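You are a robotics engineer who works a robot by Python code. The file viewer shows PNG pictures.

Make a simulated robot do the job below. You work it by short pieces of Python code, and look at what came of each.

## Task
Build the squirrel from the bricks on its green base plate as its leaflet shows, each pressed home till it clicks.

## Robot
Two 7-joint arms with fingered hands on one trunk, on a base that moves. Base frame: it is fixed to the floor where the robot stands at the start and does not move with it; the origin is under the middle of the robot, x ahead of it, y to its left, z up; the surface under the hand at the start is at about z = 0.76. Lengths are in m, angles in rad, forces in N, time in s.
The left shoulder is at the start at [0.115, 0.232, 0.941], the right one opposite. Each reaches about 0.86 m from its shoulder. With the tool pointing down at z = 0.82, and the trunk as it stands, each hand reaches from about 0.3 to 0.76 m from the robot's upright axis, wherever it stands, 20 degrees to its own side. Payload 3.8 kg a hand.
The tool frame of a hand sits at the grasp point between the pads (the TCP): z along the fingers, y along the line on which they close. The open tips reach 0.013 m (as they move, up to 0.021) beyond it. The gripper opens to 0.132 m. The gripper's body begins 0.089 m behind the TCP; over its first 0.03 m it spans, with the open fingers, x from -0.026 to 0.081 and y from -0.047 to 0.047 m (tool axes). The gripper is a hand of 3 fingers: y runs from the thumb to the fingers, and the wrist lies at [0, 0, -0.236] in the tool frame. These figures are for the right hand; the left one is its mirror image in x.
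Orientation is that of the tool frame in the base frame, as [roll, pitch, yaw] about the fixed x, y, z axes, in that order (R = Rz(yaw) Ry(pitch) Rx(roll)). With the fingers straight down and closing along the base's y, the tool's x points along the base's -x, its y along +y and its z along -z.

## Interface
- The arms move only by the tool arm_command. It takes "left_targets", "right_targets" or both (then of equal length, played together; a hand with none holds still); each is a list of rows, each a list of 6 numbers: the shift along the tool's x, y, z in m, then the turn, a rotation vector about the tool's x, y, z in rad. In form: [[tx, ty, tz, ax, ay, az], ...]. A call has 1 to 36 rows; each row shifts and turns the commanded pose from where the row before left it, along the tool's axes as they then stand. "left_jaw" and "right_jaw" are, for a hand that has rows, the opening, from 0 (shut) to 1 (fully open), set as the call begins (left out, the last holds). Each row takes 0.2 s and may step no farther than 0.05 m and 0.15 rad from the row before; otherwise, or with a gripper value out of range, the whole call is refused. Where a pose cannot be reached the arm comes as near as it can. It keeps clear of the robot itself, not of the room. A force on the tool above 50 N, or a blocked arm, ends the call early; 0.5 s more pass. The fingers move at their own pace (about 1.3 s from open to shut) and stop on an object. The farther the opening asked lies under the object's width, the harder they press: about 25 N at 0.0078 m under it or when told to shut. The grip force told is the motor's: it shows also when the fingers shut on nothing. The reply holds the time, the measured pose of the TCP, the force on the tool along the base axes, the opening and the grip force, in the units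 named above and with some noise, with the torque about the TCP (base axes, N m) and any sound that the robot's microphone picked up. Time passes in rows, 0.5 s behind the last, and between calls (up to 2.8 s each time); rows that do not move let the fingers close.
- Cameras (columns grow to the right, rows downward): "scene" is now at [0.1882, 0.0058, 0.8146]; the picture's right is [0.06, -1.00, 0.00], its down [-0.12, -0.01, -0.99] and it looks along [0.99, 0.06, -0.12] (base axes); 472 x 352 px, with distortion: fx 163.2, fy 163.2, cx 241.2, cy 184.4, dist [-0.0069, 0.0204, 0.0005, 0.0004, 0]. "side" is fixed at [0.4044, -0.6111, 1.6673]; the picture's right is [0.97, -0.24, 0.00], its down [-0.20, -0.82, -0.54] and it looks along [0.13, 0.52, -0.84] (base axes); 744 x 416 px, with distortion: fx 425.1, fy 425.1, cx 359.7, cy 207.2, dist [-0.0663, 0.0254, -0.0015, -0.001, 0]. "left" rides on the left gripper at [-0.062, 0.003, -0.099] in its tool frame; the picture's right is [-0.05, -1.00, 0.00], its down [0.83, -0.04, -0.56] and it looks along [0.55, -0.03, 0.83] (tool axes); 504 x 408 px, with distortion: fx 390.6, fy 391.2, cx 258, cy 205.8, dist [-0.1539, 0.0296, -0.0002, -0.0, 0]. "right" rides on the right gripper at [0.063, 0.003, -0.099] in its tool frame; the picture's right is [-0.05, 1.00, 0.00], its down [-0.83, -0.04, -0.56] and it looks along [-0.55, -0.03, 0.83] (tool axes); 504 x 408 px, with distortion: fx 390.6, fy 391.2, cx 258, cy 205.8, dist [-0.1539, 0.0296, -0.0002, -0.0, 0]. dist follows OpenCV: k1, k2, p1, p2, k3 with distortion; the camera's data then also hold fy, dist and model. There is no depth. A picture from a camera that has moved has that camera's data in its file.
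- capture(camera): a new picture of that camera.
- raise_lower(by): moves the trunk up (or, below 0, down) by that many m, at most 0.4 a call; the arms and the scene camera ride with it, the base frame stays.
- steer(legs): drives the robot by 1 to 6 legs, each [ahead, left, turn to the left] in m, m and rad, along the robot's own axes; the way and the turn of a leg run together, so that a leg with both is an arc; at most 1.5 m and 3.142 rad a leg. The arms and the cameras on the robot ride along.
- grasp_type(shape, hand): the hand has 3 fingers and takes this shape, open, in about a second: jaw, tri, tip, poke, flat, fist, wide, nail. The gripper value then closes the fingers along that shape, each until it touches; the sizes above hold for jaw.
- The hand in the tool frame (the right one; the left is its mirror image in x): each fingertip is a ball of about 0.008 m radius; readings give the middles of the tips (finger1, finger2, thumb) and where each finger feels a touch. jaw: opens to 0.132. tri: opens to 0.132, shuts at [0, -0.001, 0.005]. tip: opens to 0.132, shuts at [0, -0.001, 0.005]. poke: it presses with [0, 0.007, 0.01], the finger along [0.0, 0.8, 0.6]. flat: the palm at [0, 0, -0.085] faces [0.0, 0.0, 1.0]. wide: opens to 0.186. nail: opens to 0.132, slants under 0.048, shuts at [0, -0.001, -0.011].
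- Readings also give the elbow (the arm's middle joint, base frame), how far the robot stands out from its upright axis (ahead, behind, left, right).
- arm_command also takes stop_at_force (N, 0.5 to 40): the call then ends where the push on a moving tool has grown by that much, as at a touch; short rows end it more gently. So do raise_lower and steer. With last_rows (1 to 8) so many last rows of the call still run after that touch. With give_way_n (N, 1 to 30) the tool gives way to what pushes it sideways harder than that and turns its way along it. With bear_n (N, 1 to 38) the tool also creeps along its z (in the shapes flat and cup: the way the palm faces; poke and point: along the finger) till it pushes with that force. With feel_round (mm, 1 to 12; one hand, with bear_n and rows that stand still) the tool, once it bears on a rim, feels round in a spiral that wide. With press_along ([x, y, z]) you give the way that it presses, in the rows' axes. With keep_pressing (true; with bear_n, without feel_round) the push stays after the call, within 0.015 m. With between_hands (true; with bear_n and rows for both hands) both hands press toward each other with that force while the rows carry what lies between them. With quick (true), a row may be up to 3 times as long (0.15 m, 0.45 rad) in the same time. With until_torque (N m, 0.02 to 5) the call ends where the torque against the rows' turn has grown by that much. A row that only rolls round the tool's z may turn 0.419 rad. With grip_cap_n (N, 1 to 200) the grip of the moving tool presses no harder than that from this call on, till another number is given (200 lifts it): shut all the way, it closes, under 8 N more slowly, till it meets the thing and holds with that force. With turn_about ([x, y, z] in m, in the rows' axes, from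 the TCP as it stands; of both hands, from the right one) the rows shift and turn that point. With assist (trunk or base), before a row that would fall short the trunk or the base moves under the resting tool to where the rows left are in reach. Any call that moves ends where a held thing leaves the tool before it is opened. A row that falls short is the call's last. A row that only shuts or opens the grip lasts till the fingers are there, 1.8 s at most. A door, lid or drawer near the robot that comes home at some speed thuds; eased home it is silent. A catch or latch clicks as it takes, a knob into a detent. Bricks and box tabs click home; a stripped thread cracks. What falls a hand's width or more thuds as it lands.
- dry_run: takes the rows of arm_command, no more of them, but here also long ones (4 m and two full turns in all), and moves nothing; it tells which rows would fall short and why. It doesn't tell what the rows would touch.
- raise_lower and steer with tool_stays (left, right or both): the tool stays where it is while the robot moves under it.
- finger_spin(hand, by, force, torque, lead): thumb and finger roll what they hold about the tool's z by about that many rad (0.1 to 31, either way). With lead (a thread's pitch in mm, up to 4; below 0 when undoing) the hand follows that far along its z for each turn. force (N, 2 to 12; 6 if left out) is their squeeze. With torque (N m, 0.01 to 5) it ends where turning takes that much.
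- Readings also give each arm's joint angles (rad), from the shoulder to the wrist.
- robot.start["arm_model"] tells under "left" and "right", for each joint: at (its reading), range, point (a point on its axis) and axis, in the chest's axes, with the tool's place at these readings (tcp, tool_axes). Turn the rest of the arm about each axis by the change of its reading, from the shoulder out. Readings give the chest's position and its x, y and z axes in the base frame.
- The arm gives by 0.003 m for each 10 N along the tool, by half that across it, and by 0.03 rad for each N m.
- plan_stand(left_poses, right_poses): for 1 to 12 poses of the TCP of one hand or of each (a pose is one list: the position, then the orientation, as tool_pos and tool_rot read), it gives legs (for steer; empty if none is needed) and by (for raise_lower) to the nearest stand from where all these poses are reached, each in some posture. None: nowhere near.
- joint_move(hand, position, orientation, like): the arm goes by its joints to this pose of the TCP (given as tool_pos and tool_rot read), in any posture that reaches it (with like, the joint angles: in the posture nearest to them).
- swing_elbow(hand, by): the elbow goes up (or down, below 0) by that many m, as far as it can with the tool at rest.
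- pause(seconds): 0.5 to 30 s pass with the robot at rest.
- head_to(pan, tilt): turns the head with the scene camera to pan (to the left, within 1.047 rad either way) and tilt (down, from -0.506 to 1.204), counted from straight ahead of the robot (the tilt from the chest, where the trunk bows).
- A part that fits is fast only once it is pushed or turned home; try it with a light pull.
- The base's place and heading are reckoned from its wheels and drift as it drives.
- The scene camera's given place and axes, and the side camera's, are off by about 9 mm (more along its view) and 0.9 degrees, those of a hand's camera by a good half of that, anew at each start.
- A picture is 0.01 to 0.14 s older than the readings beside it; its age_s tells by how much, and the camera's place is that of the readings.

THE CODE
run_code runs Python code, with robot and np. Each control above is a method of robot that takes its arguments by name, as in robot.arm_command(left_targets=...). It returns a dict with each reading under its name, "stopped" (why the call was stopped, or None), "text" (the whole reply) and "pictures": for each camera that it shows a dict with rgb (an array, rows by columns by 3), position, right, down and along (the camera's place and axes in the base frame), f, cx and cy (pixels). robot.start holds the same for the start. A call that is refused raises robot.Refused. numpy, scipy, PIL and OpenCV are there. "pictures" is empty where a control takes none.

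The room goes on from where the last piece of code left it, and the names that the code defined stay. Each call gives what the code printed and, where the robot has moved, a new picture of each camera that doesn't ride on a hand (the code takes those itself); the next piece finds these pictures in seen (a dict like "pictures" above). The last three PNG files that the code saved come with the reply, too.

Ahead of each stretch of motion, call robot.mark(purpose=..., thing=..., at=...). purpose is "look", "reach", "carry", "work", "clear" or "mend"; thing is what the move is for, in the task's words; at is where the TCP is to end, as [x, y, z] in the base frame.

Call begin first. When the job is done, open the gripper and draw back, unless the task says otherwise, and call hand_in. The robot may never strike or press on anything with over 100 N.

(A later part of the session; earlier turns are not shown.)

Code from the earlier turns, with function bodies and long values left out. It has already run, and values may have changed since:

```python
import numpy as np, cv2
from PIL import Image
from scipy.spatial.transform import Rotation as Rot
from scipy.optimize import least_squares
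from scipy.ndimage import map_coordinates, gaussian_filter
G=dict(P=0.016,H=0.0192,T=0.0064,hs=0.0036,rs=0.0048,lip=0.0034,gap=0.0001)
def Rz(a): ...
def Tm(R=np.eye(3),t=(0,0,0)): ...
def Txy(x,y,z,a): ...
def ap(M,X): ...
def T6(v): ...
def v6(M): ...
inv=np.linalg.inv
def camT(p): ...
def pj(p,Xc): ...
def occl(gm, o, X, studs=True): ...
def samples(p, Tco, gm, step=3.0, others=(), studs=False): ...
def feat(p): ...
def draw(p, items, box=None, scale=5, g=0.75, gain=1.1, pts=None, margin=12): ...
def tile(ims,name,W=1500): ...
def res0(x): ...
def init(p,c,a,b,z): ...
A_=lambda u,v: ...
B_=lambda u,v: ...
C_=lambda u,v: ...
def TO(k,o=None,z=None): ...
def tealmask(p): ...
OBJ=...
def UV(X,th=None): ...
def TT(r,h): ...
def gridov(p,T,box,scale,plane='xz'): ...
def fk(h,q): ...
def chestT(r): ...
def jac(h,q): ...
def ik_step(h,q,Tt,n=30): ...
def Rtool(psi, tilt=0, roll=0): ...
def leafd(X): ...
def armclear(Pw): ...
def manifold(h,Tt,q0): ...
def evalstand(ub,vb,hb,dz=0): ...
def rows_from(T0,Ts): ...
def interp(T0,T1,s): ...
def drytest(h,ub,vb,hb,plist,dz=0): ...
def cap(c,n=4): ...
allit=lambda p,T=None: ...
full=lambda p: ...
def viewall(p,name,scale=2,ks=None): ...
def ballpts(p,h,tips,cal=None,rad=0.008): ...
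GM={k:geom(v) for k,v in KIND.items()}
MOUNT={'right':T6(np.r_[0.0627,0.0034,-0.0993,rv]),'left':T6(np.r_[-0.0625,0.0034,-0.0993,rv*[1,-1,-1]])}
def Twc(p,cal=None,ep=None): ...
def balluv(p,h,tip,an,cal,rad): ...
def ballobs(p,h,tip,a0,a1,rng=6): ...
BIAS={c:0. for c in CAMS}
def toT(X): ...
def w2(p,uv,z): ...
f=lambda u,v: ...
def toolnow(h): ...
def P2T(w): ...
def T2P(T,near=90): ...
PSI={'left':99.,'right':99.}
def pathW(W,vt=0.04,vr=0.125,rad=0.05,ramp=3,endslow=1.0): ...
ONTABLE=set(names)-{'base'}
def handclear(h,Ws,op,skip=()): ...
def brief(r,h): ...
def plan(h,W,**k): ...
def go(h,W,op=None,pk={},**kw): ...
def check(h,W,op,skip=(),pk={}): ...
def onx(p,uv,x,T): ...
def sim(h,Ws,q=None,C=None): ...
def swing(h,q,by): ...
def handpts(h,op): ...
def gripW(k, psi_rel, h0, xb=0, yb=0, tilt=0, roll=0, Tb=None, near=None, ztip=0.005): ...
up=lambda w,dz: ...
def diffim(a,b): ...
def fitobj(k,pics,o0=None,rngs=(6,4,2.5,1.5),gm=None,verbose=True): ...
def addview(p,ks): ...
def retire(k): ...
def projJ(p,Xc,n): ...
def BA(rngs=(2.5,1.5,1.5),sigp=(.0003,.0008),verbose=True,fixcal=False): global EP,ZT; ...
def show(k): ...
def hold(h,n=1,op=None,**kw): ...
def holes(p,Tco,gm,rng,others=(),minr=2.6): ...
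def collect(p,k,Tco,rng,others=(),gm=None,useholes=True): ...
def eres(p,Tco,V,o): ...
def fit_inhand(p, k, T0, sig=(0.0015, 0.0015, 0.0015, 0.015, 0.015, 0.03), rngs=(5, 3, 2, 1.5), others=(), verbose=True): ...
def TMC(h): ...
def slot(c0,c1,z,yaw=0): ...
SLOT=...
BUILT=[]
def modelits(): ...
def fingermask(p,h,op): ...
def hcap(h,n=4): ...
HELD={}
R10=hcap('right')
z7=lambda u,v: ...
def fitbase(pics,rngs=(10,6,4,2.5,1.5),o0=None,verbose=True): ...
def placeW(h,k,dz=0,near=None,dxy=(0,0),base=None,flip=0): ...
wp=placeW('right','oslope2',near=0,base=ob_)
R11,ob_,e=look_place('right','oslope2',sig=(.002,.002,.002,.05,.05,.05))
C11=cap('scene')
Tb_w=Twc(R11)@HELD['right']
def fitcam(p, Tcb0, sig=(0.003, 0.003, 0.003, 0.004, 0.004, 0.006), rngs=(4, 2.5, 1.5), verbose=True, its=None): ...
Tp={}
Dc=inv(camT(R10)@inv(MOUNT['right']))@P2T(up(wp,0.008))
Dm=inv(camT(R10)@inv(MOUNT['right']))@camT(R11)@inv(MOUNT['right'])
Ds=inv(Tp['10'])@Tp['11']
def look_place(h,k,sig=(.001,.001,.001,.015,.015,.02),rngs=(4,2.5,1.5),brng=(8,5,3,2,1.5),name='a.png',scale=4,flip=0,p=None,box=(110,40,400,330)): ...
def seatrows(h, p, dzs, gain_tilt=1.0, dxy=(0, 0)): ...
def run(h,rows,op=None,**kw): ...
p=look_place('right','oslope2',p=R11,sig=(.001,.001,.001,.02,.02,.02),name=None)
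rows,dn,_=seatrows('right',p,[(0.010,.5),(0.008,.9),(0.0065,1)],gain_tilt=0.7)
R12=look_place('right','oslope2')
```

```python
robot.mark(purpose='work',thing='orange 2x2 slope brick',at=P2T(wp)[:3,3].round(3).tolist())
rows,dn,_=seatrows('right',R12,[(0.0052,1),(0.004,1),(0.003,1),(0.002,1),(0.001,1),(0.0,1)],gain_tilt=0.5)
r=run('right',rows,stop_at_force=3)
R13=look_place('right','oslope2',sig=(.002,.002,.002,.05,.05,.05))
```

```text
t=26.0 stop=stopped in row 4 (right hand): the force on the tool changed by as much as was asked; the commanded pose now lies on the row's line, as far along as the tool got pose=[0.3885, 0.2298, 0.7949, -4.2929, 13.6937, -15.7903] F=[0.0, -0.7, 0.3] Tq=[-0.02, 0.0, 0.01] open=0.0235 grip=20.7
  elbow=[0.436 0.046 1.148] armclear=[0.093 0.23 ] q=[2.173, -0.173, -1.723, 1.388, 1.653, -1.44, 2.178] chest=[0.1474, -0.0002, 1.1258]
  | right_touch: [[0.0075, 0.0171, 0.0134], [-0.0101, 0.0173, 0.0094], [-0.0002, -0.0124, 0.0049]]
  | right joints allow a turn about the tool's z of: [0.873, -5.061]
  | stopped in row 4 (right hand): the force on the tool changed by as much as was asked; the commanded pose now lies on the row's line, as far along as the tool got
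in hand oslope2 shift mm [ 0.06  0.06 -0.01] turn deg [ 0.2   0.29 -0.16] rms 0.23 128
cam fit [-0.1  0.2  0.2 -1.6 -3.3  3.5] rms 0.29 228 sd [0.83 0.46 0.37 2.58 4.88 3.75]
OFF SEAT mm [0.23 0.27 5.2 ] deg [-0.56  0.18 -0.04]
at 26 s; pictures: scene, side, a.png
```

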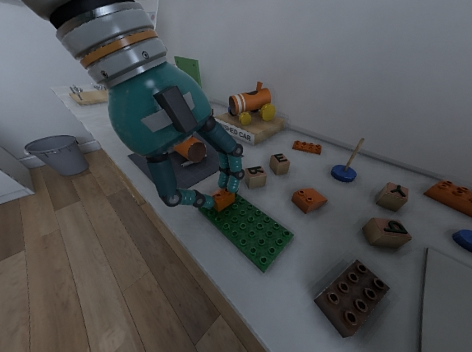

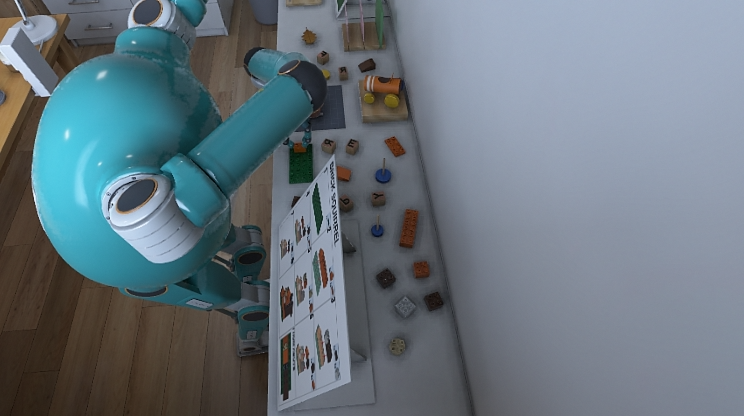

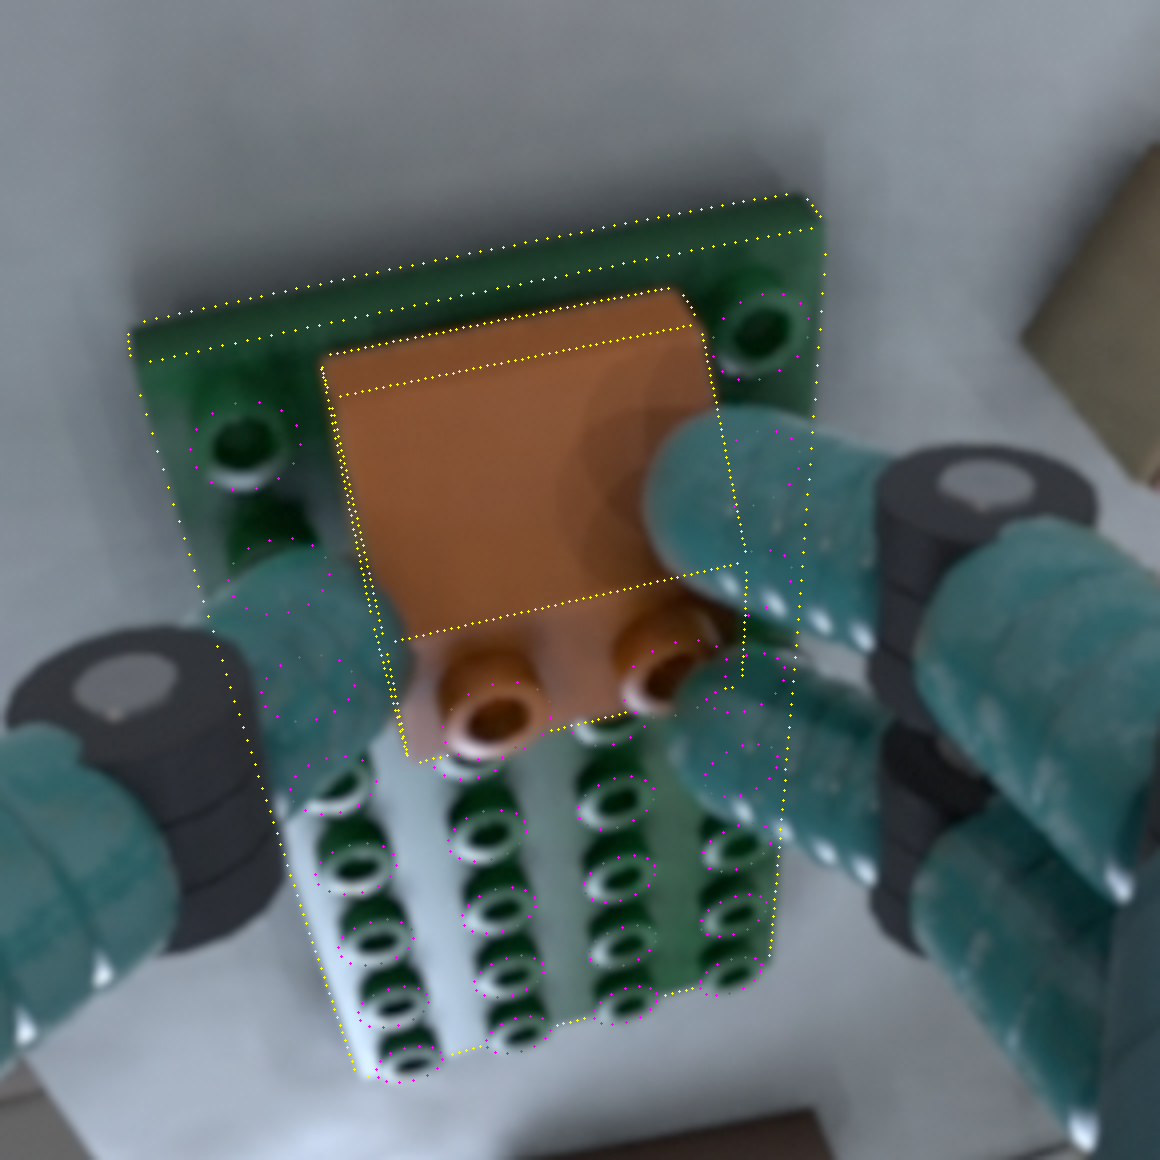

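```python
rows,dn,_=seatrows('right',R13,[(0.005,1)]);print(dn)
r=run('right',[[0]*6]*4,bear_n=18,feel_round=2,press_along=[float(x) for x in dn])
R14=look_place('right','oslope2',sig=(.002,.002,.002,.05,.05,.05),rngs=(8,5,3,2,1.5))
```

```text
[ 0.23407073 -0.2649248   0.93542811]
t=30.1 stop=stopped in row 4 (right hand): it sank and bears again, or is held from two sides; the commanded pose is now the measured one pose=[0.386, 0.2303, 0.7884, -4.1783, 13.5791, -22.4366] F=[0.9, 0.5, 3.0] Tq=[-0.07, 0.01, 0.01] open=0.0241 grip=25.2
  elbow=[0.421 0.057 1.148] armclear=[0.102 0.246] q=[2.197, -0.237, -1.759, 1.388, 1.592, -1.464, 2.244] chest=[0.1478, -0.0002, 1.1256]
  | left_mean force: [0.03, 0.06, -0.02]
  | right_mean force: [-0.89, -0.27, 9.35]
  | right_touch: [[0.0071, 0.0184, 0.0145], [-0.0082, 0.0184, 0.0097], [-0.0004, -0.0102, 0.0042]]
  | right joints allow a turn about the tool's z of: [0.698, -5.236]
  | the right tool went since the first touch: [-0.0012, 0.0014, -0.006]
  | heard: click
  | stopped in row 4 (right hand): it sank and bears again, or is held from two sides; the commanded pose is now the measured one
in hand oslope2 shift mm [-0.02 -2.2   0.77] turn deg [ 6.12 -0.22 -1.49] rms 0.19 127
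cam fit [ 1.1 -2.6  0.1 -8.1 -5.5 13.8] rms 0.31 276 sd [0.77 0.51 0.4  3.04 4.58 3.66]
OFF SEAT mm [ 0.84 -0.13  0.99] deg [-0.52  0.29  0.78]
at 30 s; pictures: scene, side, a.png
```

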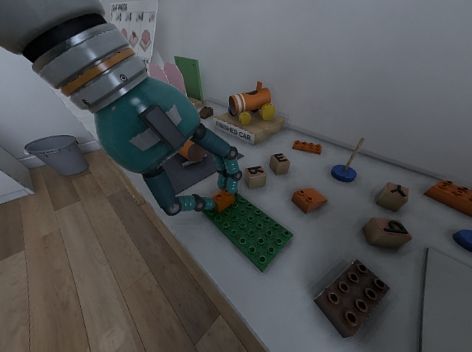

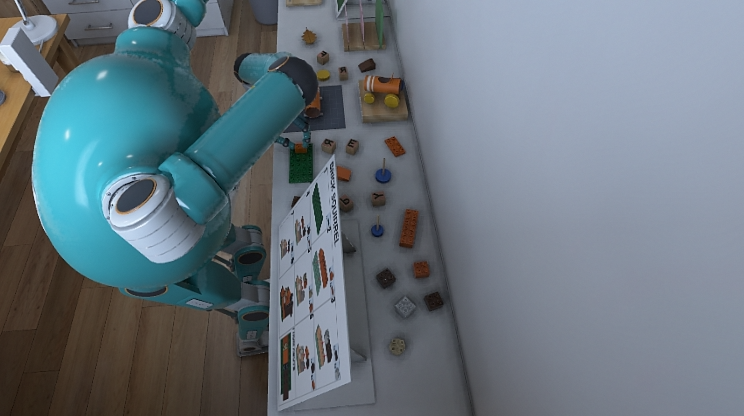

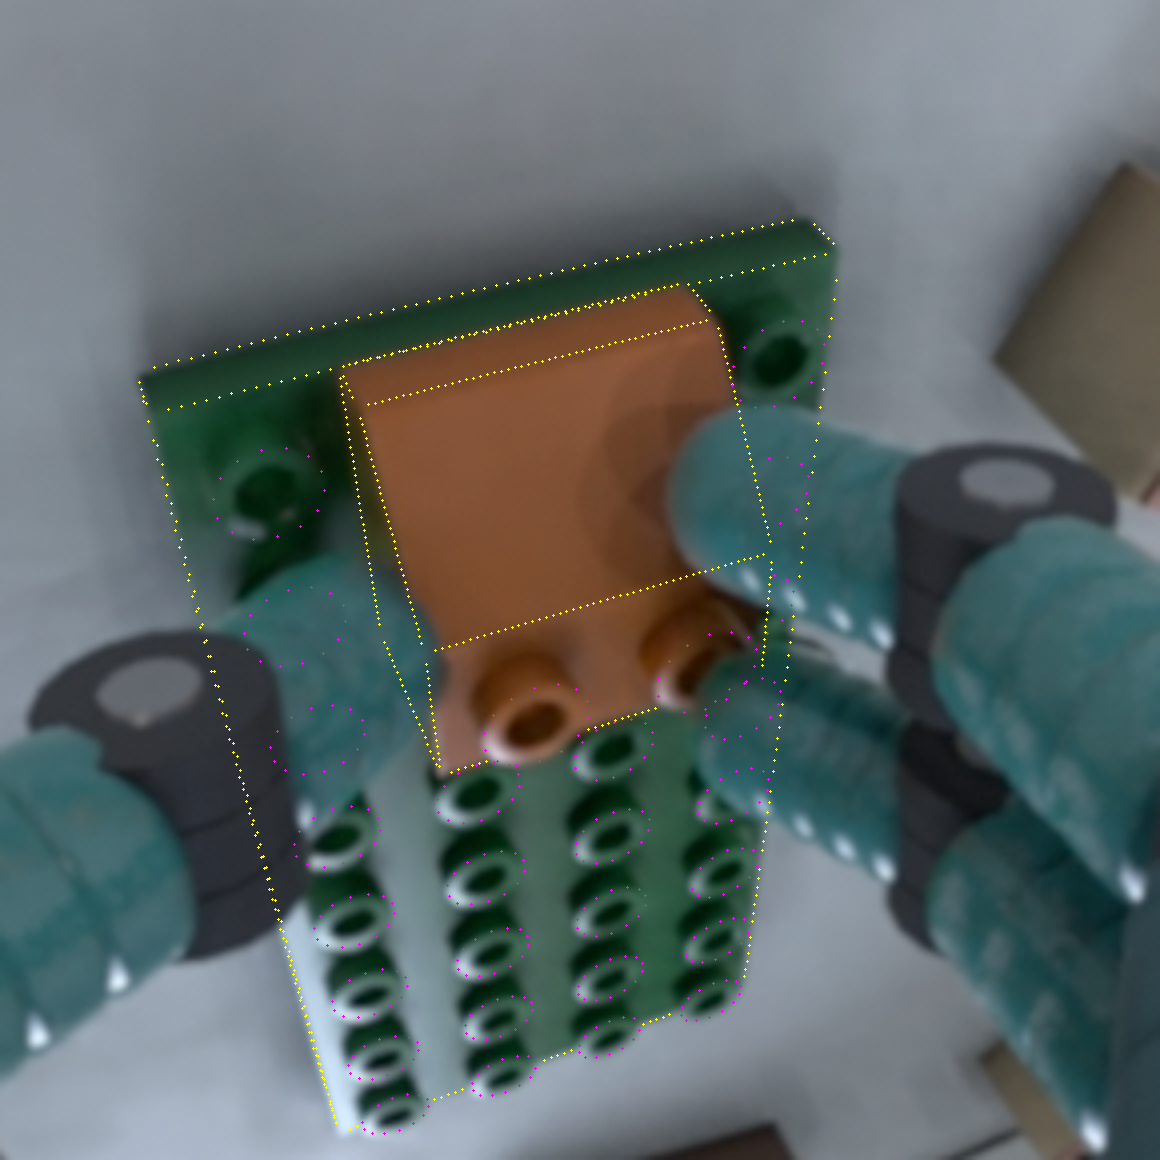

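```python
BUILT.append('oslope2')
print('tips in brick frame',ap(inv(TMC('right')@HELD['right']),r['right_fingertips']).round(4))
C14=cap('scene');fitbase([C14],rngs=(2,1.5));fitbase([cap('left')],rngs=(2,1.5));show('base');show('o2x6')
S14=cap('side');S14['ep']=0;fitobj('o2x6',[S14],rngs=(2,1.5))
for roll,yb,xb in ((0,0,0),(-3,0,0),(-3,0.003,0),(-4,0.003,0)):
    wg=gripW('o2x6',-90,0.013,xb=xb,yb=yb,roll=roll,near=0,ztip=0.004);print(wg.round(4),handclear('right',[wg],0.044,('o2x6',)))
w0=T2P(toolnow('right'),0);wg=gripW('o2x6',-90,0.013,yb=0.003,roll=-3,near=0,ztip=0.004)
W=[up(w0,0.003),up(w0,0.05),(.45,.19,.88,-6,4,-8),(.62,.1,.895,-12,0,-3),np.r_[wg[0]-.008,wg[1],.885,wg[3:]],up(wg,0.04)-[.002,0,0,0,0,0]]
Ws,rows=plan('right',W);print(len(rows),handclear('right',Ws,0.044),sim('right',Ws)[1],sim('right',list(Ws)+[wg])[1])
```

```text
tips in brick frame [[ 0.0085 -0.0143  0.0203]
 [-0.0153 -0.0131  0.0274]
 [-0.0035  0.0221  0.0125]]
base from ['scene'] [0.3926 0.1846] 88.72 rms 0.27 131
base from ['left'] [0.3926 0.1839] 88.87 rms 0.34 102
base [0.3921 0.1836] 89.68
o2x6 [ 0.6514 -0.0448] 72.55
o2x6 uv [ 0.6514 -0.0446] yaw 72.99 rms 0.23 39
[  0.6514  -0.0448   0.7767 -17.446    0.       0.    ] {'wall': 0.004, 'stick2': 0.02, 'top2': 0.022, 'Y': 0.048}
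[  0.6512  -0.0447   0.7767 -17.446   -0.      -3.    ] {'wall': 0.006, 'stick2': 0.017, 'top2': 0.021, 'Y': 0.047}
[  0.6484  -0.0438   0.7767 -17.446   -0.      -3.    ] {'wall': 0.009, 'stick2': 0.015, 'top2': 0.018, 'Y': 0.045}
[  0.6483  -0.0438   0.7767 -17.446    0.      -4.    ] {'wall': 0.01, 'stick2': 0.014, 'top2': 0.018, 'Y': 0.045}
17 {'wall': 0.011, 'stick2': 0.018, 'o2x6': 0.023, 'R': 0.026} leaf/wall [0.083 0.042] err 0.0000 elbow [ 0.535 -0.3    1.163] margin j2 0.17 leaf/wall [0.064 0.04 ] err 0.0000 elbow [ 0.539 -0.292  1.141] margin j2 0.17
at 30 s; pictures: none, as the robot has not moved
```

```python
def rebase(pics,rngs=(3,2,1.5)):
    o=fitbase(pics,rngs=rngs);retire('base');OBJ['base']=o
rebase([C14,cap('left')])
def plan(h,W,pre=(),**k):
    T0=toolnow(h);w0=T2P(T0,PSI[h]);P0=[up(w0,d) for d in pre];Ws=np.array(P0+list(pathW([P0[-1] if P0 else w0]+list(W),**k)));return Ws,rows_from(T0,[P2T(w) for w in Ws])
robot.mark(purpose='clear',thing='orange 2x2 slope brick',at=P2T(up(w0,0.04))[:3,3].round(3).tolist())
W=[up(w0,0.05),(.45,.19,.88,-6,4,-8),(.62,.1,.895,-12,0,-3),np.r_[wg[0]-.008,wg[1],.885,wg[3:]],up(wg,0.04)-[.002,0,0,0,0,0]]
Ws,rows=plan('right',W,pre=(0.002,))
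robot.mark(purpose='reach',thing='orange 2x6 brick',at=P2T(wg)[:3,3].round(3).tolist())
r=go('right',W,op=0.044,pk=dict(pre=(0.002,)))
R15=hcap('right');C15=cap('scene');L15=cap('left');o=fitobj('o2x6',[R15]);fitbase([C15,L15],rngs=(2,1.5));viewall(R15,'a.png',2.5,ks=['o2x6','o2x2','br1'])
def viewmodel(p,scale,o=None,margin=15): 
    Tc=inv(Twc(p))@TO('base',o);return draw(p,[(GM[b],Tc@M) for a,b,M in modelits()],scale=scale,margin=margin)
tile([viewmodel(C15,6),viewmodel(L15,6)],'b.png')
```

```text
base from ['scene', 'left'] [0.3926 0.1844] 88.74 rms 0.27 224
t=34.1 stop=None pose=[0.6477, -0.0444, 0.8162, -17.3563, 0.2865, -2.3831] F=[0.1, 0.2, 0.0] Tq=[-0.04, -0.01, 0.0] open=0.0439 grip=0.0
  elbow=[ 0.533 -0.301  1.16 ] armclear=[0.082 0.041] q=[1.873, 0.96, -1.676, 1.73, 1.587, -1.196, 1.623] chest=[0.1477, -0.0003, 1.1253]
  | right joints allow a turn about the tool's z of: [1.396, -4.538]
o2x6 uv [ 0.6513 -0.0442] yaw 72.94 rms 0.22 363
base from ['scene', 'left'] [0.3951 0.1848] 88.45 rms 0.42 252
at 34 s; pictures: scene, side, a.png, b.png
```

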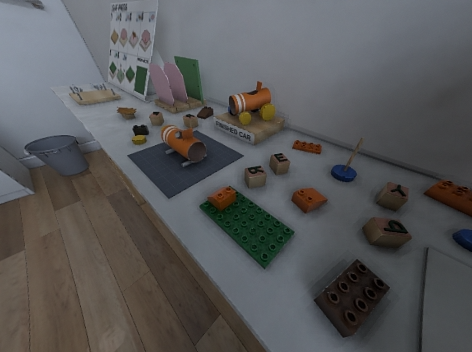

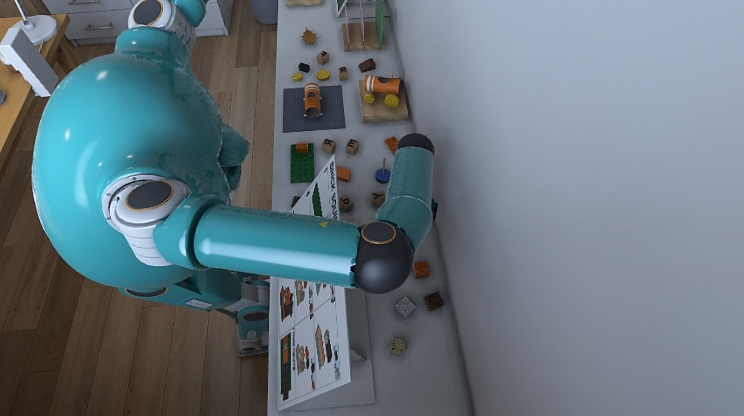

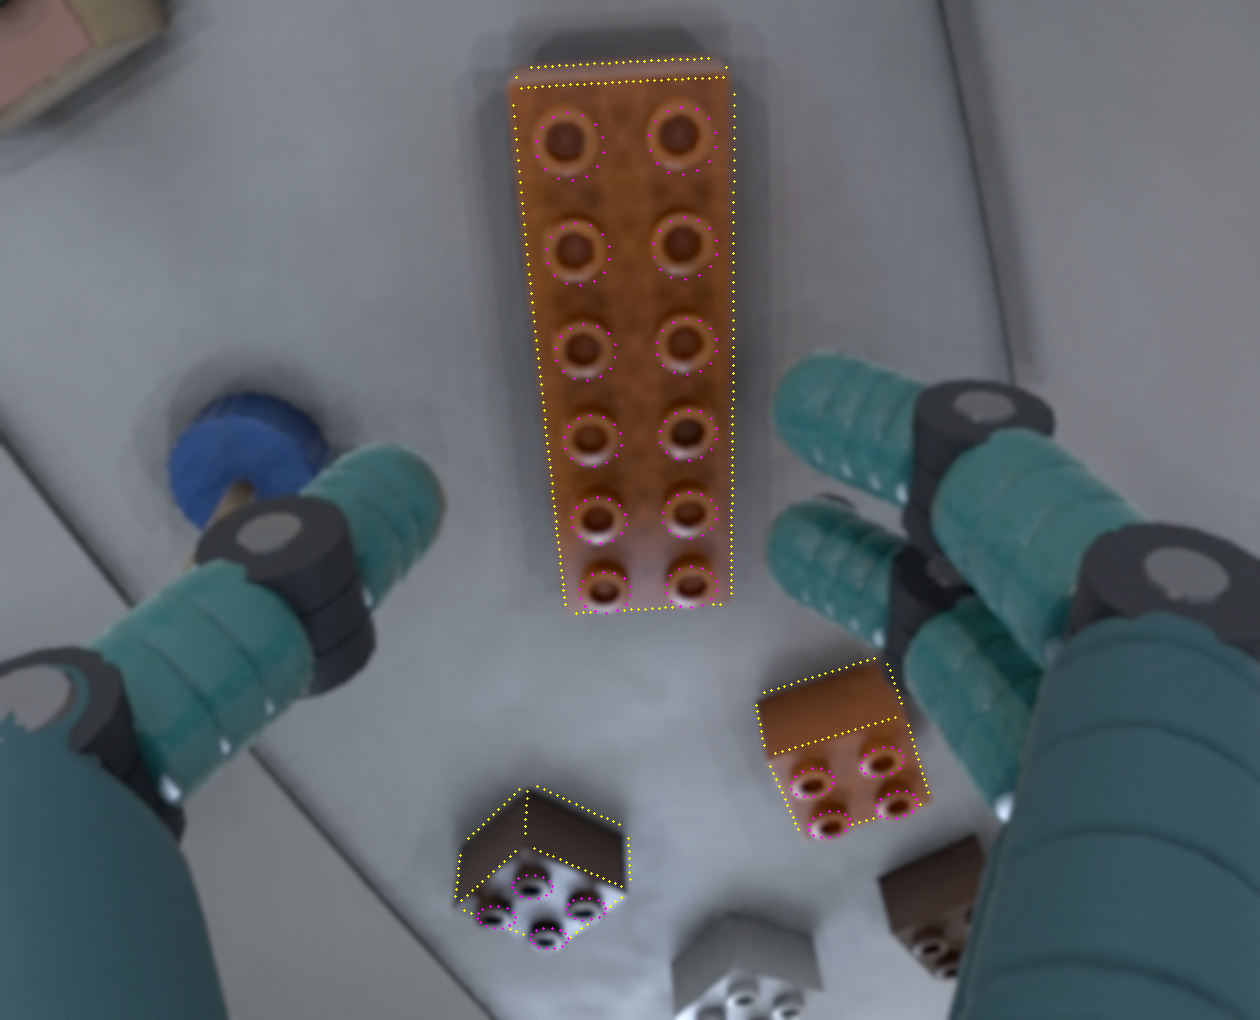

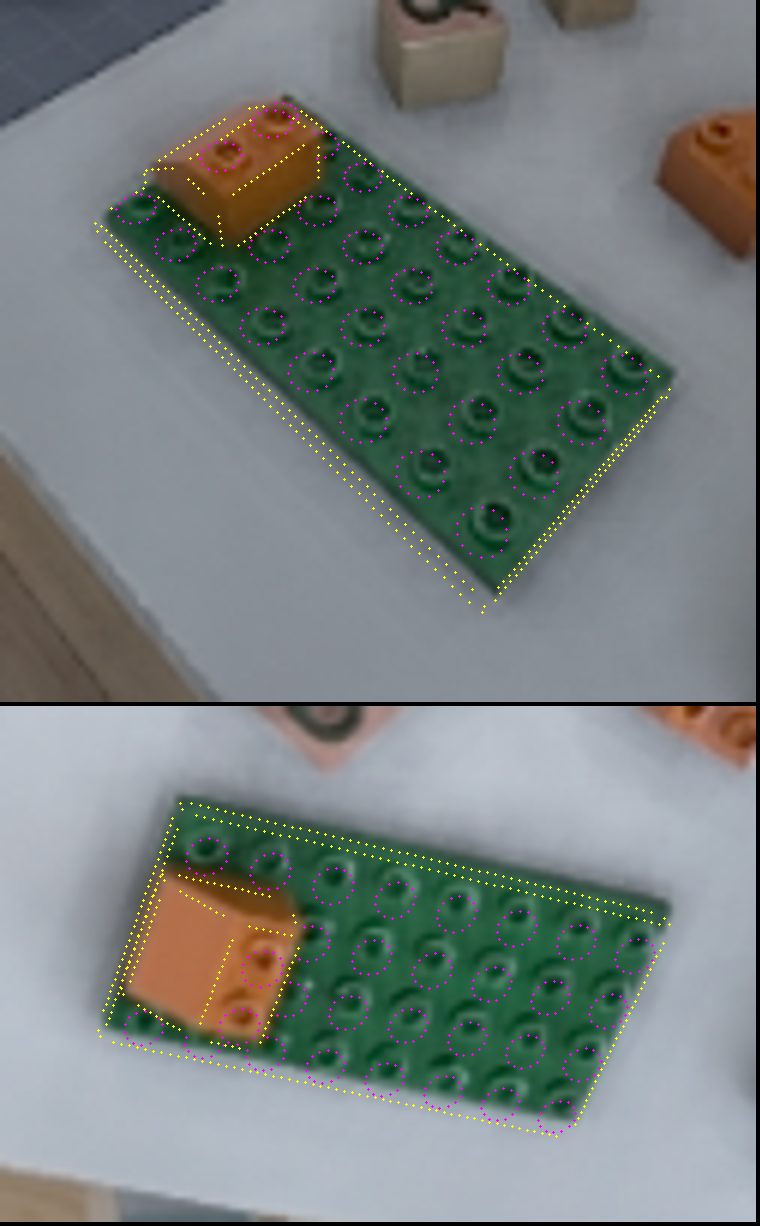

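```python
rebase([C15,L15],rngs=(4,3,2,1.5));addview(C15,modelits());addview(L15,modelits()+['oslope3','black']);addview(R15,['o2x6','o2x2','br1'])
BA((3,1.5),sigp=(.001,.0015));o=fitobj('o2x6',[R15],rngs=(2,1.5))
wg=gripW('o2x6',-90,0.0128,yb=0.002,roll=-3,near=0,ztip=0.004,Tb=TO('o2x6',o));print(wg.round(4),handclear('right',[wg],0.044,('o2x6',)))
r=go('right',[up(wg,0.02),wg],pk=dict(vt=0.02,endslow=1.3))
R16=hcap('right');o=fitobj('o2x6',[R16],o)
Tc=fitcam(R16,inv(Twc(R16))@TO('o2x6',o),its=[('o2x6','o2x6',np.eye(4))]);print('tips in brick',ap(inv(TMC('right')@Tc),r['right_fingertips']).round(4))
viewall(R16,'a.png',2,ks=['o2x6'])
```

```text
base from ['scene', 'left'] [0.3961 0.1848] 89.69 rms 0.27 271
rms 0.266 ZT 0.75997 EP [-0.0001  0.0002 -0.0006] {'side': -0.03, 'scene': -0.17, 'left': -0.1, 'right': -0.18}
{'side': [-1.6, -0.5, 2.2, -2.3, -4.5, 1.4], 'scene': [4.3, -0.1, -3.2, 3.7, 3.0, -17.5], 'left': [0.6, -1.3, -5.0, 4.4, -7.1, -1.6], 'right': [3.6, -1.6, -13.6, 5.9, 8.9, -1.8]}
sd [0.78 0.71 0.94 2.09 2.14 1.91 0.51 0.52 0.64 1.46 1.67 1.8  0.75]
dp [('l', [-0.1, 0.1, 0.0, -0.1, -0.2, -0.0]), ('s', [0.2, 0.2, -0.1, -0.1, 0.1, -0.1]), ('l', [-0.1, 0.1, -0.0, -0.1, 0.0, -0.0]), ('r', [0.3, 0.3, 0.5, 0.3, 0.1, 0.2])]
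o2x6 uv [ 0.651  -0.0442] yaw 72.84 rms 0.21 362
[  0.6489  -0.0435   0.7768 -17.1643  -0.      -3.    ] {'wall': 0.009, 'stick2': 0.015, 'top2': 0.019, 'Y': 0.045}
t=35.6 stop=None pose=[0.6503, -0.0436, 0.7775, -17.3563, -0.4011, -3.4144] F=[0.1, 0.1, -0.2] Tq=[-0.03, 0.01, 0.02] open=0.0439 grip=0.1
  elbow=[ 0.537 -0.296  1.138] armclear=[0.061 0.042] q=[1.805, 0.922, -1.693, 1.695, 1.506, -1.134, 1.642] chest=[0.1469, -0.0012, 1.1247]
  | right joints allow a turn about the tool's z of: [1.396, -4.538]
o2x6 uv [ 0.6494 -0.0449] yaw 72.79 rms 0.42 329
cam fit [-0.1 -0.1 -1.5 -2.1  1.7 -0.6] rms 0.25 371 sd [0.52 0.43 0.24 3.15 4.05 2.85]
tips in brick [[ 0.0116 -0.0296  0.0131]
 [-0.0128 -0.029   0.0123]
 [ 0.0003  0.0326  0.0108]]
at 36 s; pictures: scene, side, a.png
```

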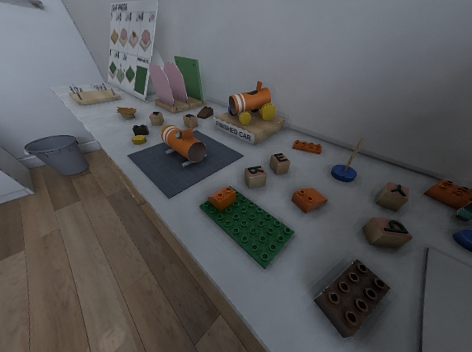

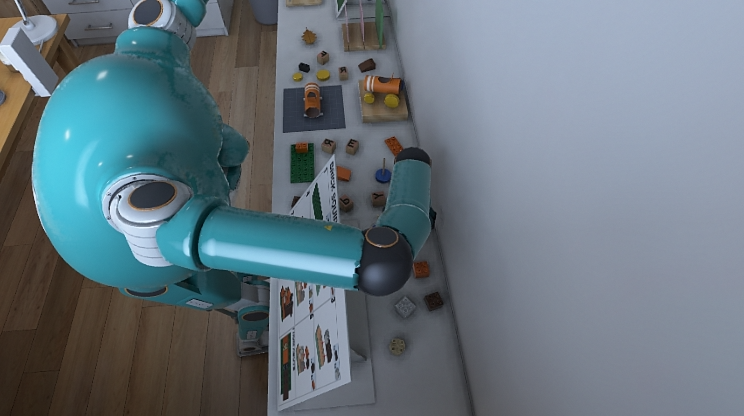

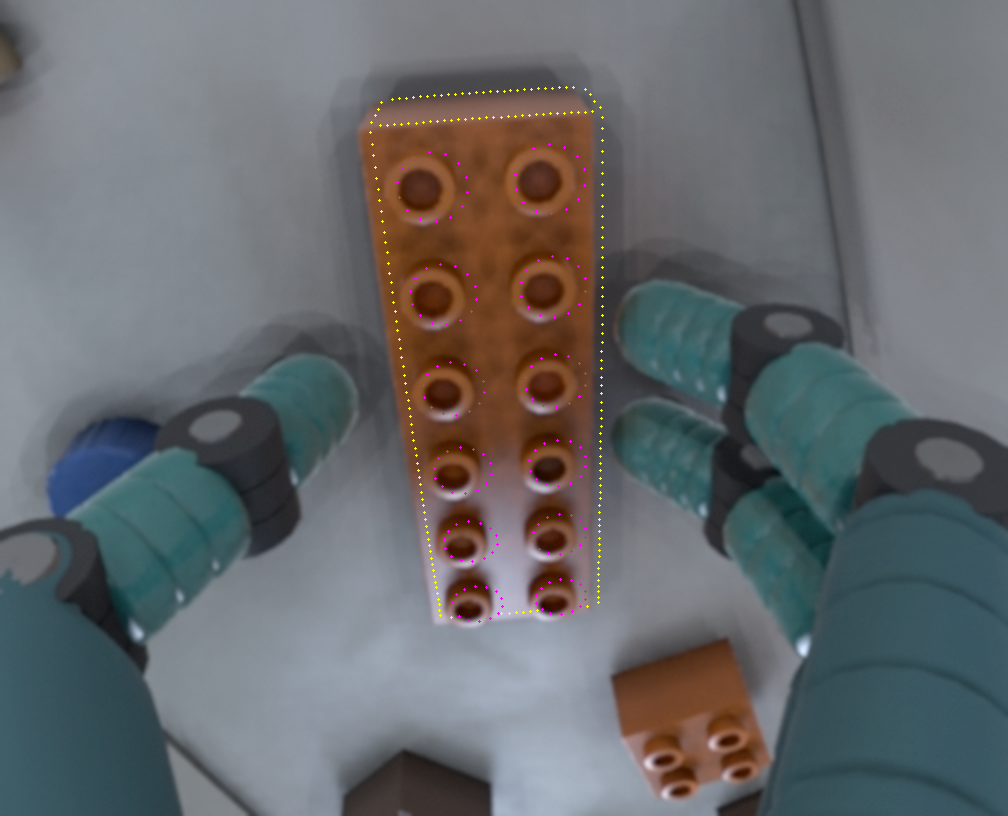

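```python
addview(R16,['o2x6','o2x2'])
r=hold('right',1,op=0.0)
R17=hcap('right');o=fitobj('o2x6',[R17],o,rngs=(10,6,4,2.5,1.5))
HELD['right']=fit_inhand(R17,'o2x6',inv(Twc(R17))@TO('o2x6',o),rngs=(3,2,1.5));print('tips in brick',ap(inv(TMC('right')@HELD['right']),r['right_fingertips']).round(4))
Image.fromarray(draw(R17,[(GM['o2x6'],HELD['right'])],box=full(R17),scale=2)).save('a.png')
ONTABLE.discard('o2x6')
wp=placeW('right','o2x6',near=0);print(wp.round(4),handclear('right',[wp],0.03))
w0=T2P(toolnow('right'),0)
W=[up(w0,0.11)-[.004,0,0,0,0,0],(.615,.11,.89,-10,0,-3),np.r_[wp[:2]+[.01,0],0.875,wp[3:]],up(wp,0.03)]
Ws,rows=plan('right',W);print(len(rows),handclear('right',Ws,0.03),sim('right',Ws)[1])
```

```text
t=37.2 stop=None pose=[0.6504, -0.0435, 0.7777, -17.3563, -0.4011, -3.4144] F=[-0.9, -0.1, 0.8] Tq=[-0.01, 0.0, 0.02] open=0.0278 grip=25.2
  elbow=[ 0.537 -0.296  1.138] armclear=[0.061 0.042] q=[1.805, 0.923, -1.693, 1.695, 1.506, -1.134, 1.642] chest=[0.1469, -0.0011, 1.1247]
  | left_mean force: [0.08, -0.13, 0.11]
  | right_mean force: [0.07, -0.01, -0.03]
  | right_touch: [[0.0113, 0.0159, 0.0053], [-0.0104, 0.0162, 0.0052], [-0.0003, -0.0162, 0.0042]]
  | right joints allow a turn about the tool's z of: [1.396, -4.538]
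o2x6 uv [ 0.649  -0.0447] yaw 72.84 rms 0.44 171
in hand o2x6 shift mm [0.7  0.22 1.72] turn deg [-0.72 -0.26 -0.4 ] rms 0.33 199
tips in brick [[ 0.0126 -0.0204  0.0128]
 [-0.0117 -0.0208  0.012 ]
 [ 0.0003  0.0217  0.0113]]
[ 0.3954  0.1688  0.7824 -0.169  -0.1219 -2.6329] {'R': 0.03, 'oslope3': 0.038, 'E': 0.076, 'br2x4': 0.085}
16 {'wall': 0.012, 'stick2': 0.016, 'top2': 0.026, 'stick1': 0.04} leaf/wall [0.053 0.042] err 0.0000 elbow [ 0.523 -0.074  1.157] margin j4 0.61
at 37 s; pictures: scene, side, a.png
```

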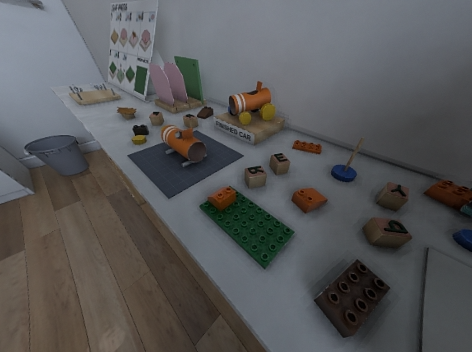

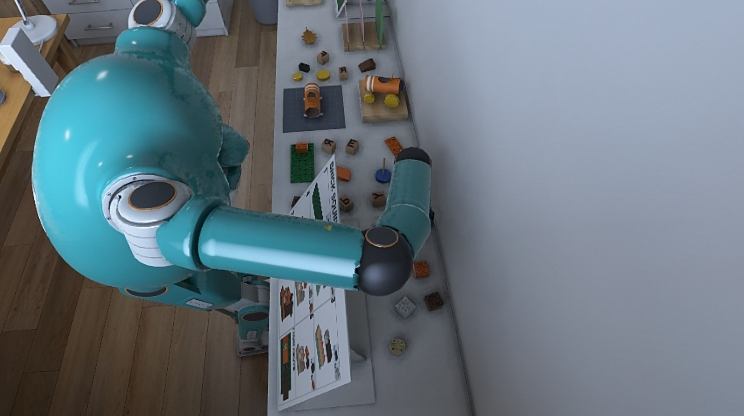

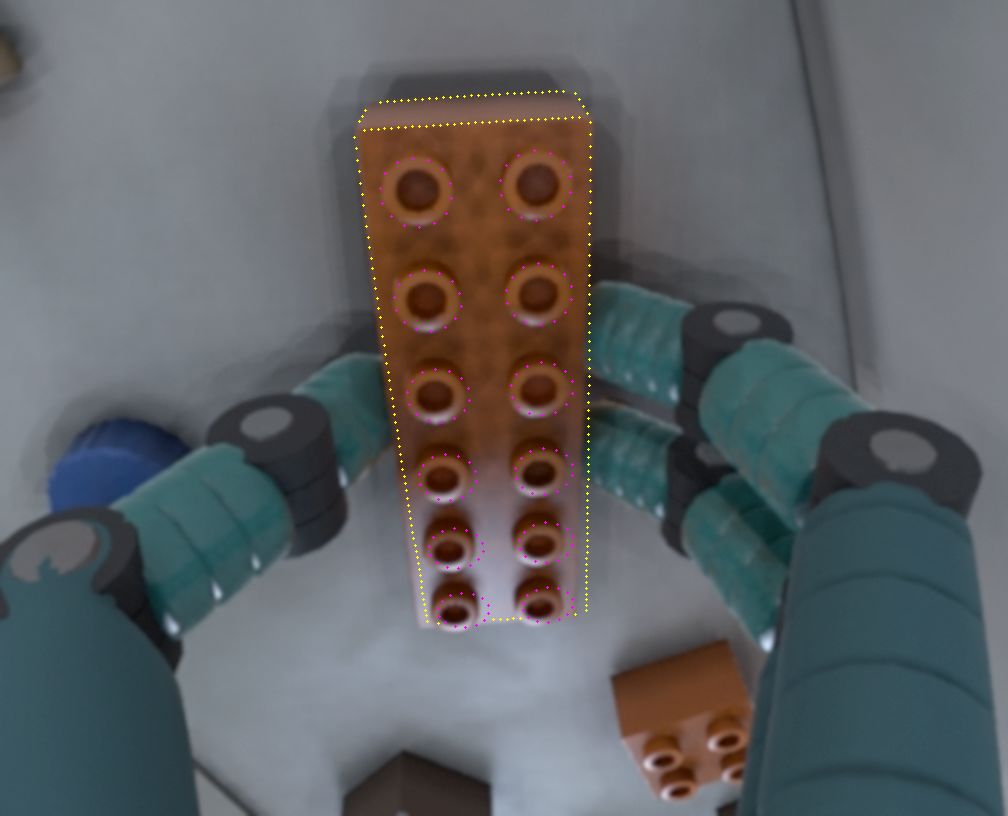

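```python
def fit_inhand(p,k,T0,sig=(.0015,.0015,.0015,.015,.015,.03),rngs=(5,3,2,1.5),others=(),verbose=True):
    q=dict(p);q['mask']=cv2.erode(tealmask(p).astype(np.uint8),np.ones((3,3)))>0;feat(q);p['_f']=q['_f'];p=q
    x=np.zeros(6);gm=GM[k];c=Tm(t=(0,0,gm['h']*.7));M=lambda x:T0@c@T6(x)@inv(c)
    for rng in rngs:
        for rep in range(2):
            o=collect(p,k,M(x),rng,others=others)
            cc=pj(p,ap(M(x),gm['V'].mean(0)[None]))[0];sg=np.sign(((o['u']-cc)*o['n']).sum(1))*(o['nv']==1)*o['w']*BIAS[p['cam']]
            s=least_squares(lambda x:np.r_[(eres(p,M(x),None,o)+sg)/1.2,x/sig],x,loss='soft_l1',f_scale=max(0.7,rng/3),x_scale=[.001]*3+[.02]*3);x=s.x
    if verbose: print('in hand',k,'shift mm',(x[:3]*1000).round(2),'turn deg',np.degrees(x[3:]).round(2),'rms',np.sqrt(np.mean(s.fun[:-6]**2)).round(2),len(s.fun))
    return M(x)
HELD['right']=fit_inhand(R17,'o2x6',Tc,sig=(.002,.003,.001,.02,.02,.05),rngs=(8,6,4,2.5,1.5));print('tips in brick',ap(inv(TMC('right')@HELD['right']),r['right_fingertips']).round(4))
tile([draw(R17,[(GM['o2x6'],HELD['right'])],scale=3)],'b.png')
wp=placeW('right','o2x6',near=0);print(wp.round(4))
W=[up(w0,0.11)-[.004,0,0,0,0,0],(.615,.11,.89,-10,0,-3),np.r_[wp[:2]+[.01,-.003],0.875,wp[3:]],up(wp,0.032)-[0,.001,0,0,0,0]]
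robot.mark(purpose='carry',thing='orange 2x6 brick',at=P2T(wp)[:3,3].round(3).tolist())
r=go('right',W)
R18=look_place('right','o2x6',box=(110,0,400,400),scale=3)
```

```text
in hand o2x6 shift mm [-0.1   1.59  0.64] turn deg [ 0.39  0.24 -1.63] rms 0.24 382
tips in brick [[ 0.0131 -0.021   0.0128]
 [-0.0112 -0.0219  0.0119]
 [-0.      0.0208  0.0105]]
[ 0.3962  0.1688  0.782   1.0476 -0.7233 -3.6988]
t=40.9 stop=None pose=[0.3983, 0.168, 0.813, 0.8064, -0.4584, -3.529] F=[-0.3, 0.3, 0.1] Tq=[0.01, 0.04, 0.01] open=0.0277 grip=24.6
  elbow=[ 0.526 -0.075  1.161] armclear=[0.054 0.143] q=[2.042, 0.271, -1.651, 1.895, 1.484, -1.227, 2.208] chest=[0.1475, -0.0003, 1.1272]
  | right_touch: [[0.0117, 0.0156, 0.004], [-0.0117, 0.015, 0.0048], [0.0006, -0.0159, 0.0038]]
  | right joints allow a turn about the tool's z of: [0.698, -5.061]
in hand o2x6 shift mm [0.45 0.4  0.48] turn deg [-0.12 -0.67 -0.04] rms 0.26 384
cam fit [-1.5  2.8  0.7  1.5  1.4  1.5] rms 0.25 145 sd [0.59 0.62 0.37 4.46 3.05 3.82]
OFF SEAT mm [ 2.29 -2.67 30.07] deg [ 0.2  -0.28 -0.13]
at 41 s; pictures: scene, side, b.png, a.png
```

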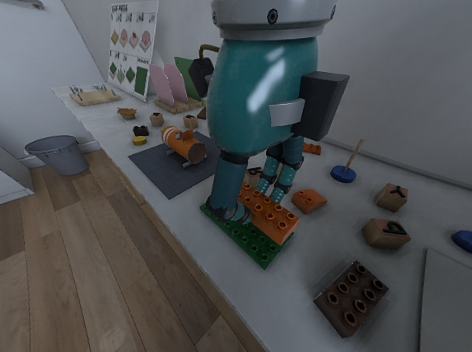

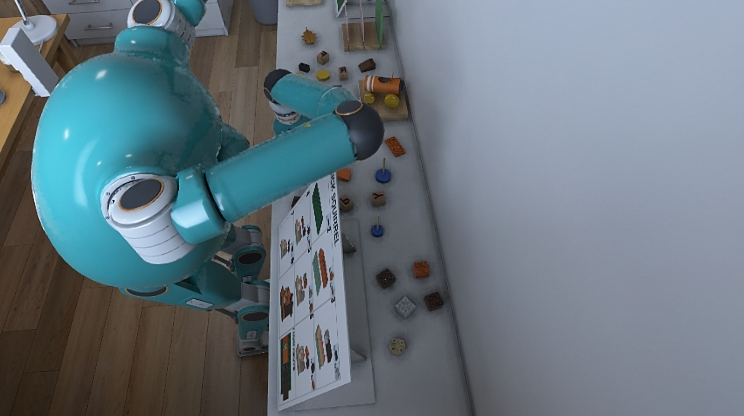

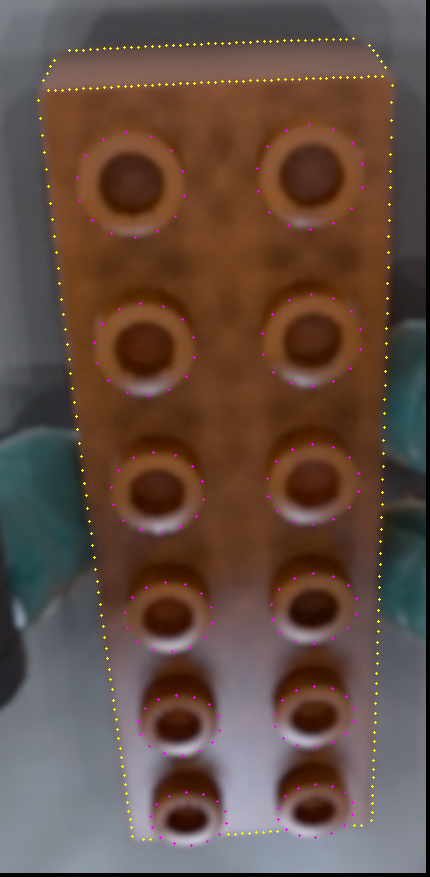

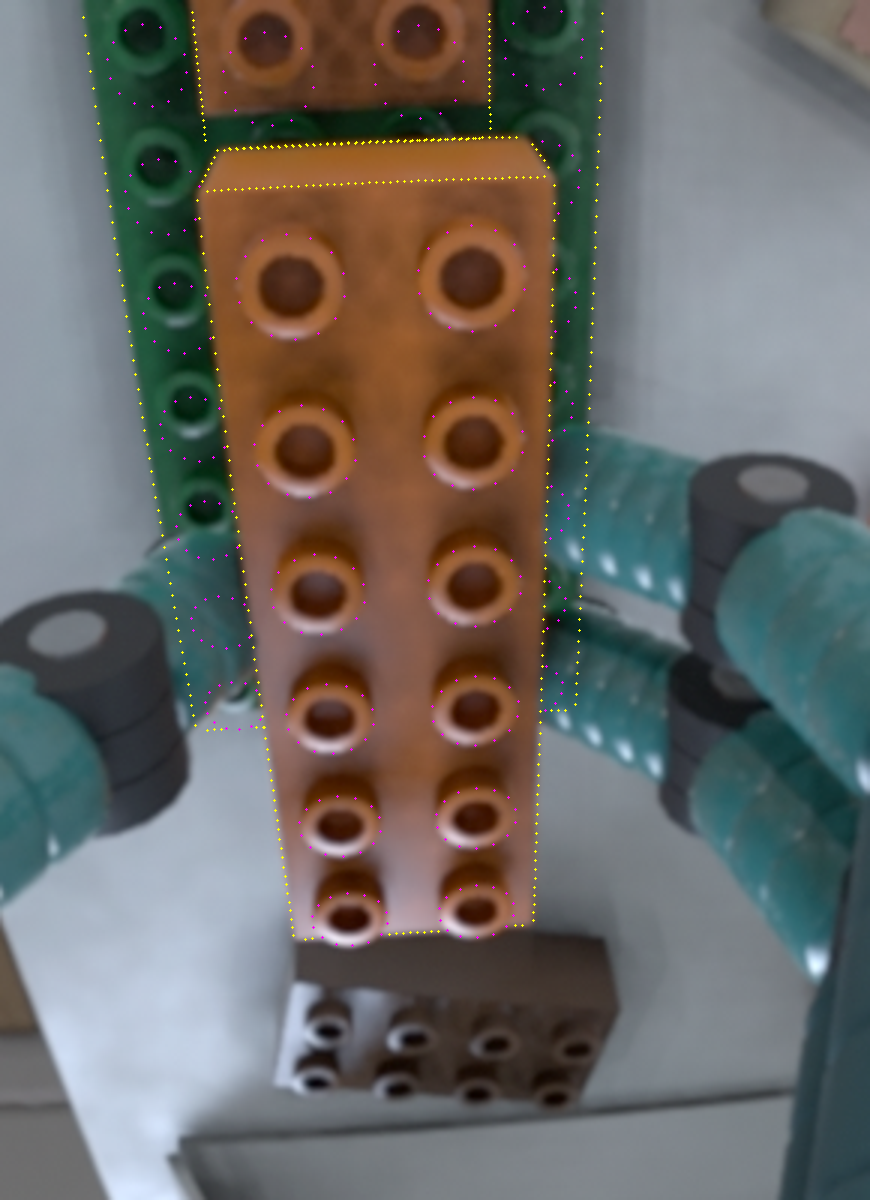

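```python
def coarse(p,Tcb,its,span=0.007,yaws=(0,),step=0.0005):
    al=[(GM[b],Tcb@T) for a,b,T in its];X=[];N=[];HX=[];HO=[];an=np.arange(8)*np.pi/4;D=np.c_[np.cos(an),np.sin(an),0*an]
    for j,(a,b,T) in enumerate(its):
        oth=al[:j]+al[j+1:]+p.get('occ',[]);sm=samples(p,al[j][1],GM[b],step=3,others=oth);X.append(ap(T,sm['X']));N.append(sm['n'])
        c=GM[b]['st']+[0,0,G['hs']];ok=np.ones(len(c),bool)
        for g2,T2 in oth: ok&=~occl(g2,inv(T2)[:3,3],ap(inv(T2)@al[j][1],c+[0,0,.0003]))
        for q in ap(T,c[ok]): HX.append(q+0.0014*D);HO.append(q+0.0037*D)
    X=np.concatenate(X);N=np.concatenate(N);HX=np.concatenate(HX);HO=np.concatenate(HO);F=feat(p);LF=np.log(F.mean(2)+8);h,w=LF.shape;m=p.get('mask');m=np.zeros((h,w)) if m is None else m.astype(float)
    def at(A,u,cv=np.nan): return map_coordinates(A,[u[:,1],u[:,0]],order=1,mode='constant',cval=cv)
    def valid(Xb):
        Xc=ap(Tcb,Xb);return (Xc[:,2]>0.02)&(np.hypot(Xc[:,0],Xc[:,1])/np.abs(Xc[:,2])<1.8)
    v=valid(X);X,N=X[v],N[v];v=valid(HX);HX,HO=HX[v],HO[v];best=(-1e9,None)
    for ya in yaws:
      for dx in np.arange(-span,span+1e-9,step):
        for dy in np.arange(-span,span+1e-9,step):
            M=Tcb@Txy(dx,dy,0,ya);u=pj(p,ap(M,X));g=np.sqrt(sum((at(F[...,k],u+1.2*N)-at(F[...,k],u-1.2*N))**2 for k in range(3)));g=np.nan_to_num(np.minimum(g,40)/40*(1-at(m,u,1)))
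            ui=pj(p,ap(M,HX));uo=pj(p,ap(M,HO));hh=np.nan_to_num(np.clip(at(LF,uo)-at(LF,ui),-.5,.5)/.5*(1-at(m,uo,1)));sc=g.sum()+hh.sum()
            if sc>best[0]: best=(sc,M,dx,dy,ya)
    return best[1],np.array(best[2:])
def look_place(h,k,sig=(.001,.001,.001,.015,.015,.02),rngs=(4,2.5,1.5),name='a.png',scale=3,flip=0,p=None,box=(110,0,400,380),span=0.006,yaws=(0,)):
    p=p or hcap(h);T=fit_inhand(p,k,HELD[h],sig=sig,rngs=rngs);HELD[h]=T;p['occ']=[(GM[k],T)]
    T0=inv(Twc(p))@TO('base');T1,d=coarse(p,T0,modelits(),span,yaws);print('coarse',(d*1000).round(1))
    Tcb=fitcam(p,T1,rngs=(3,3,2,1.5),sig=(.002,.002,.002,.006,.006,.012));p['Tcb']=Tcb;Sl=SLOT[k]@Tm(Rz(flip));B=inv(Tcb)@T
    e=np.r_[B[:3,3]-Sl[:3,3],Rot.from_matrix(B[:3,:3]@Sl[:3,:3].T).as_rotvec()]
    print('OFF SEAT mm',(e[:3]*1000).round(2),'deg',np.degrees(e[3:]).round(2))
    if name: Image.fromarray(draw(p,[(GM[k],T)]+[(GM[b],Tcb@M) for a,b,M in modelits()],box=box,scale=scale)).save(name)
    p['B']=B;p['Sl']=Sl;p['e']=e;return p
R18=look_place('right','o2x6',p=R18)
```

```text
in hand o2x6 shift mm [ 0.01 -0.    0.01] turn deg [-0.02 -0.02  0.  ] rms 0.26 384
coarse [1.  1.5 0. ]
cam fit [-0.1  0.4 -1.   1.4  1.7  1.1] rms 0.25 247 sd [0.6  0.61 0.31 4.09 3.15 3.56]
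OFF SEAT mm [-1.54 -2.66 29.89] deg [ 0.18 -0.3  -0.16]
at 41 s; pictures: a.png
```

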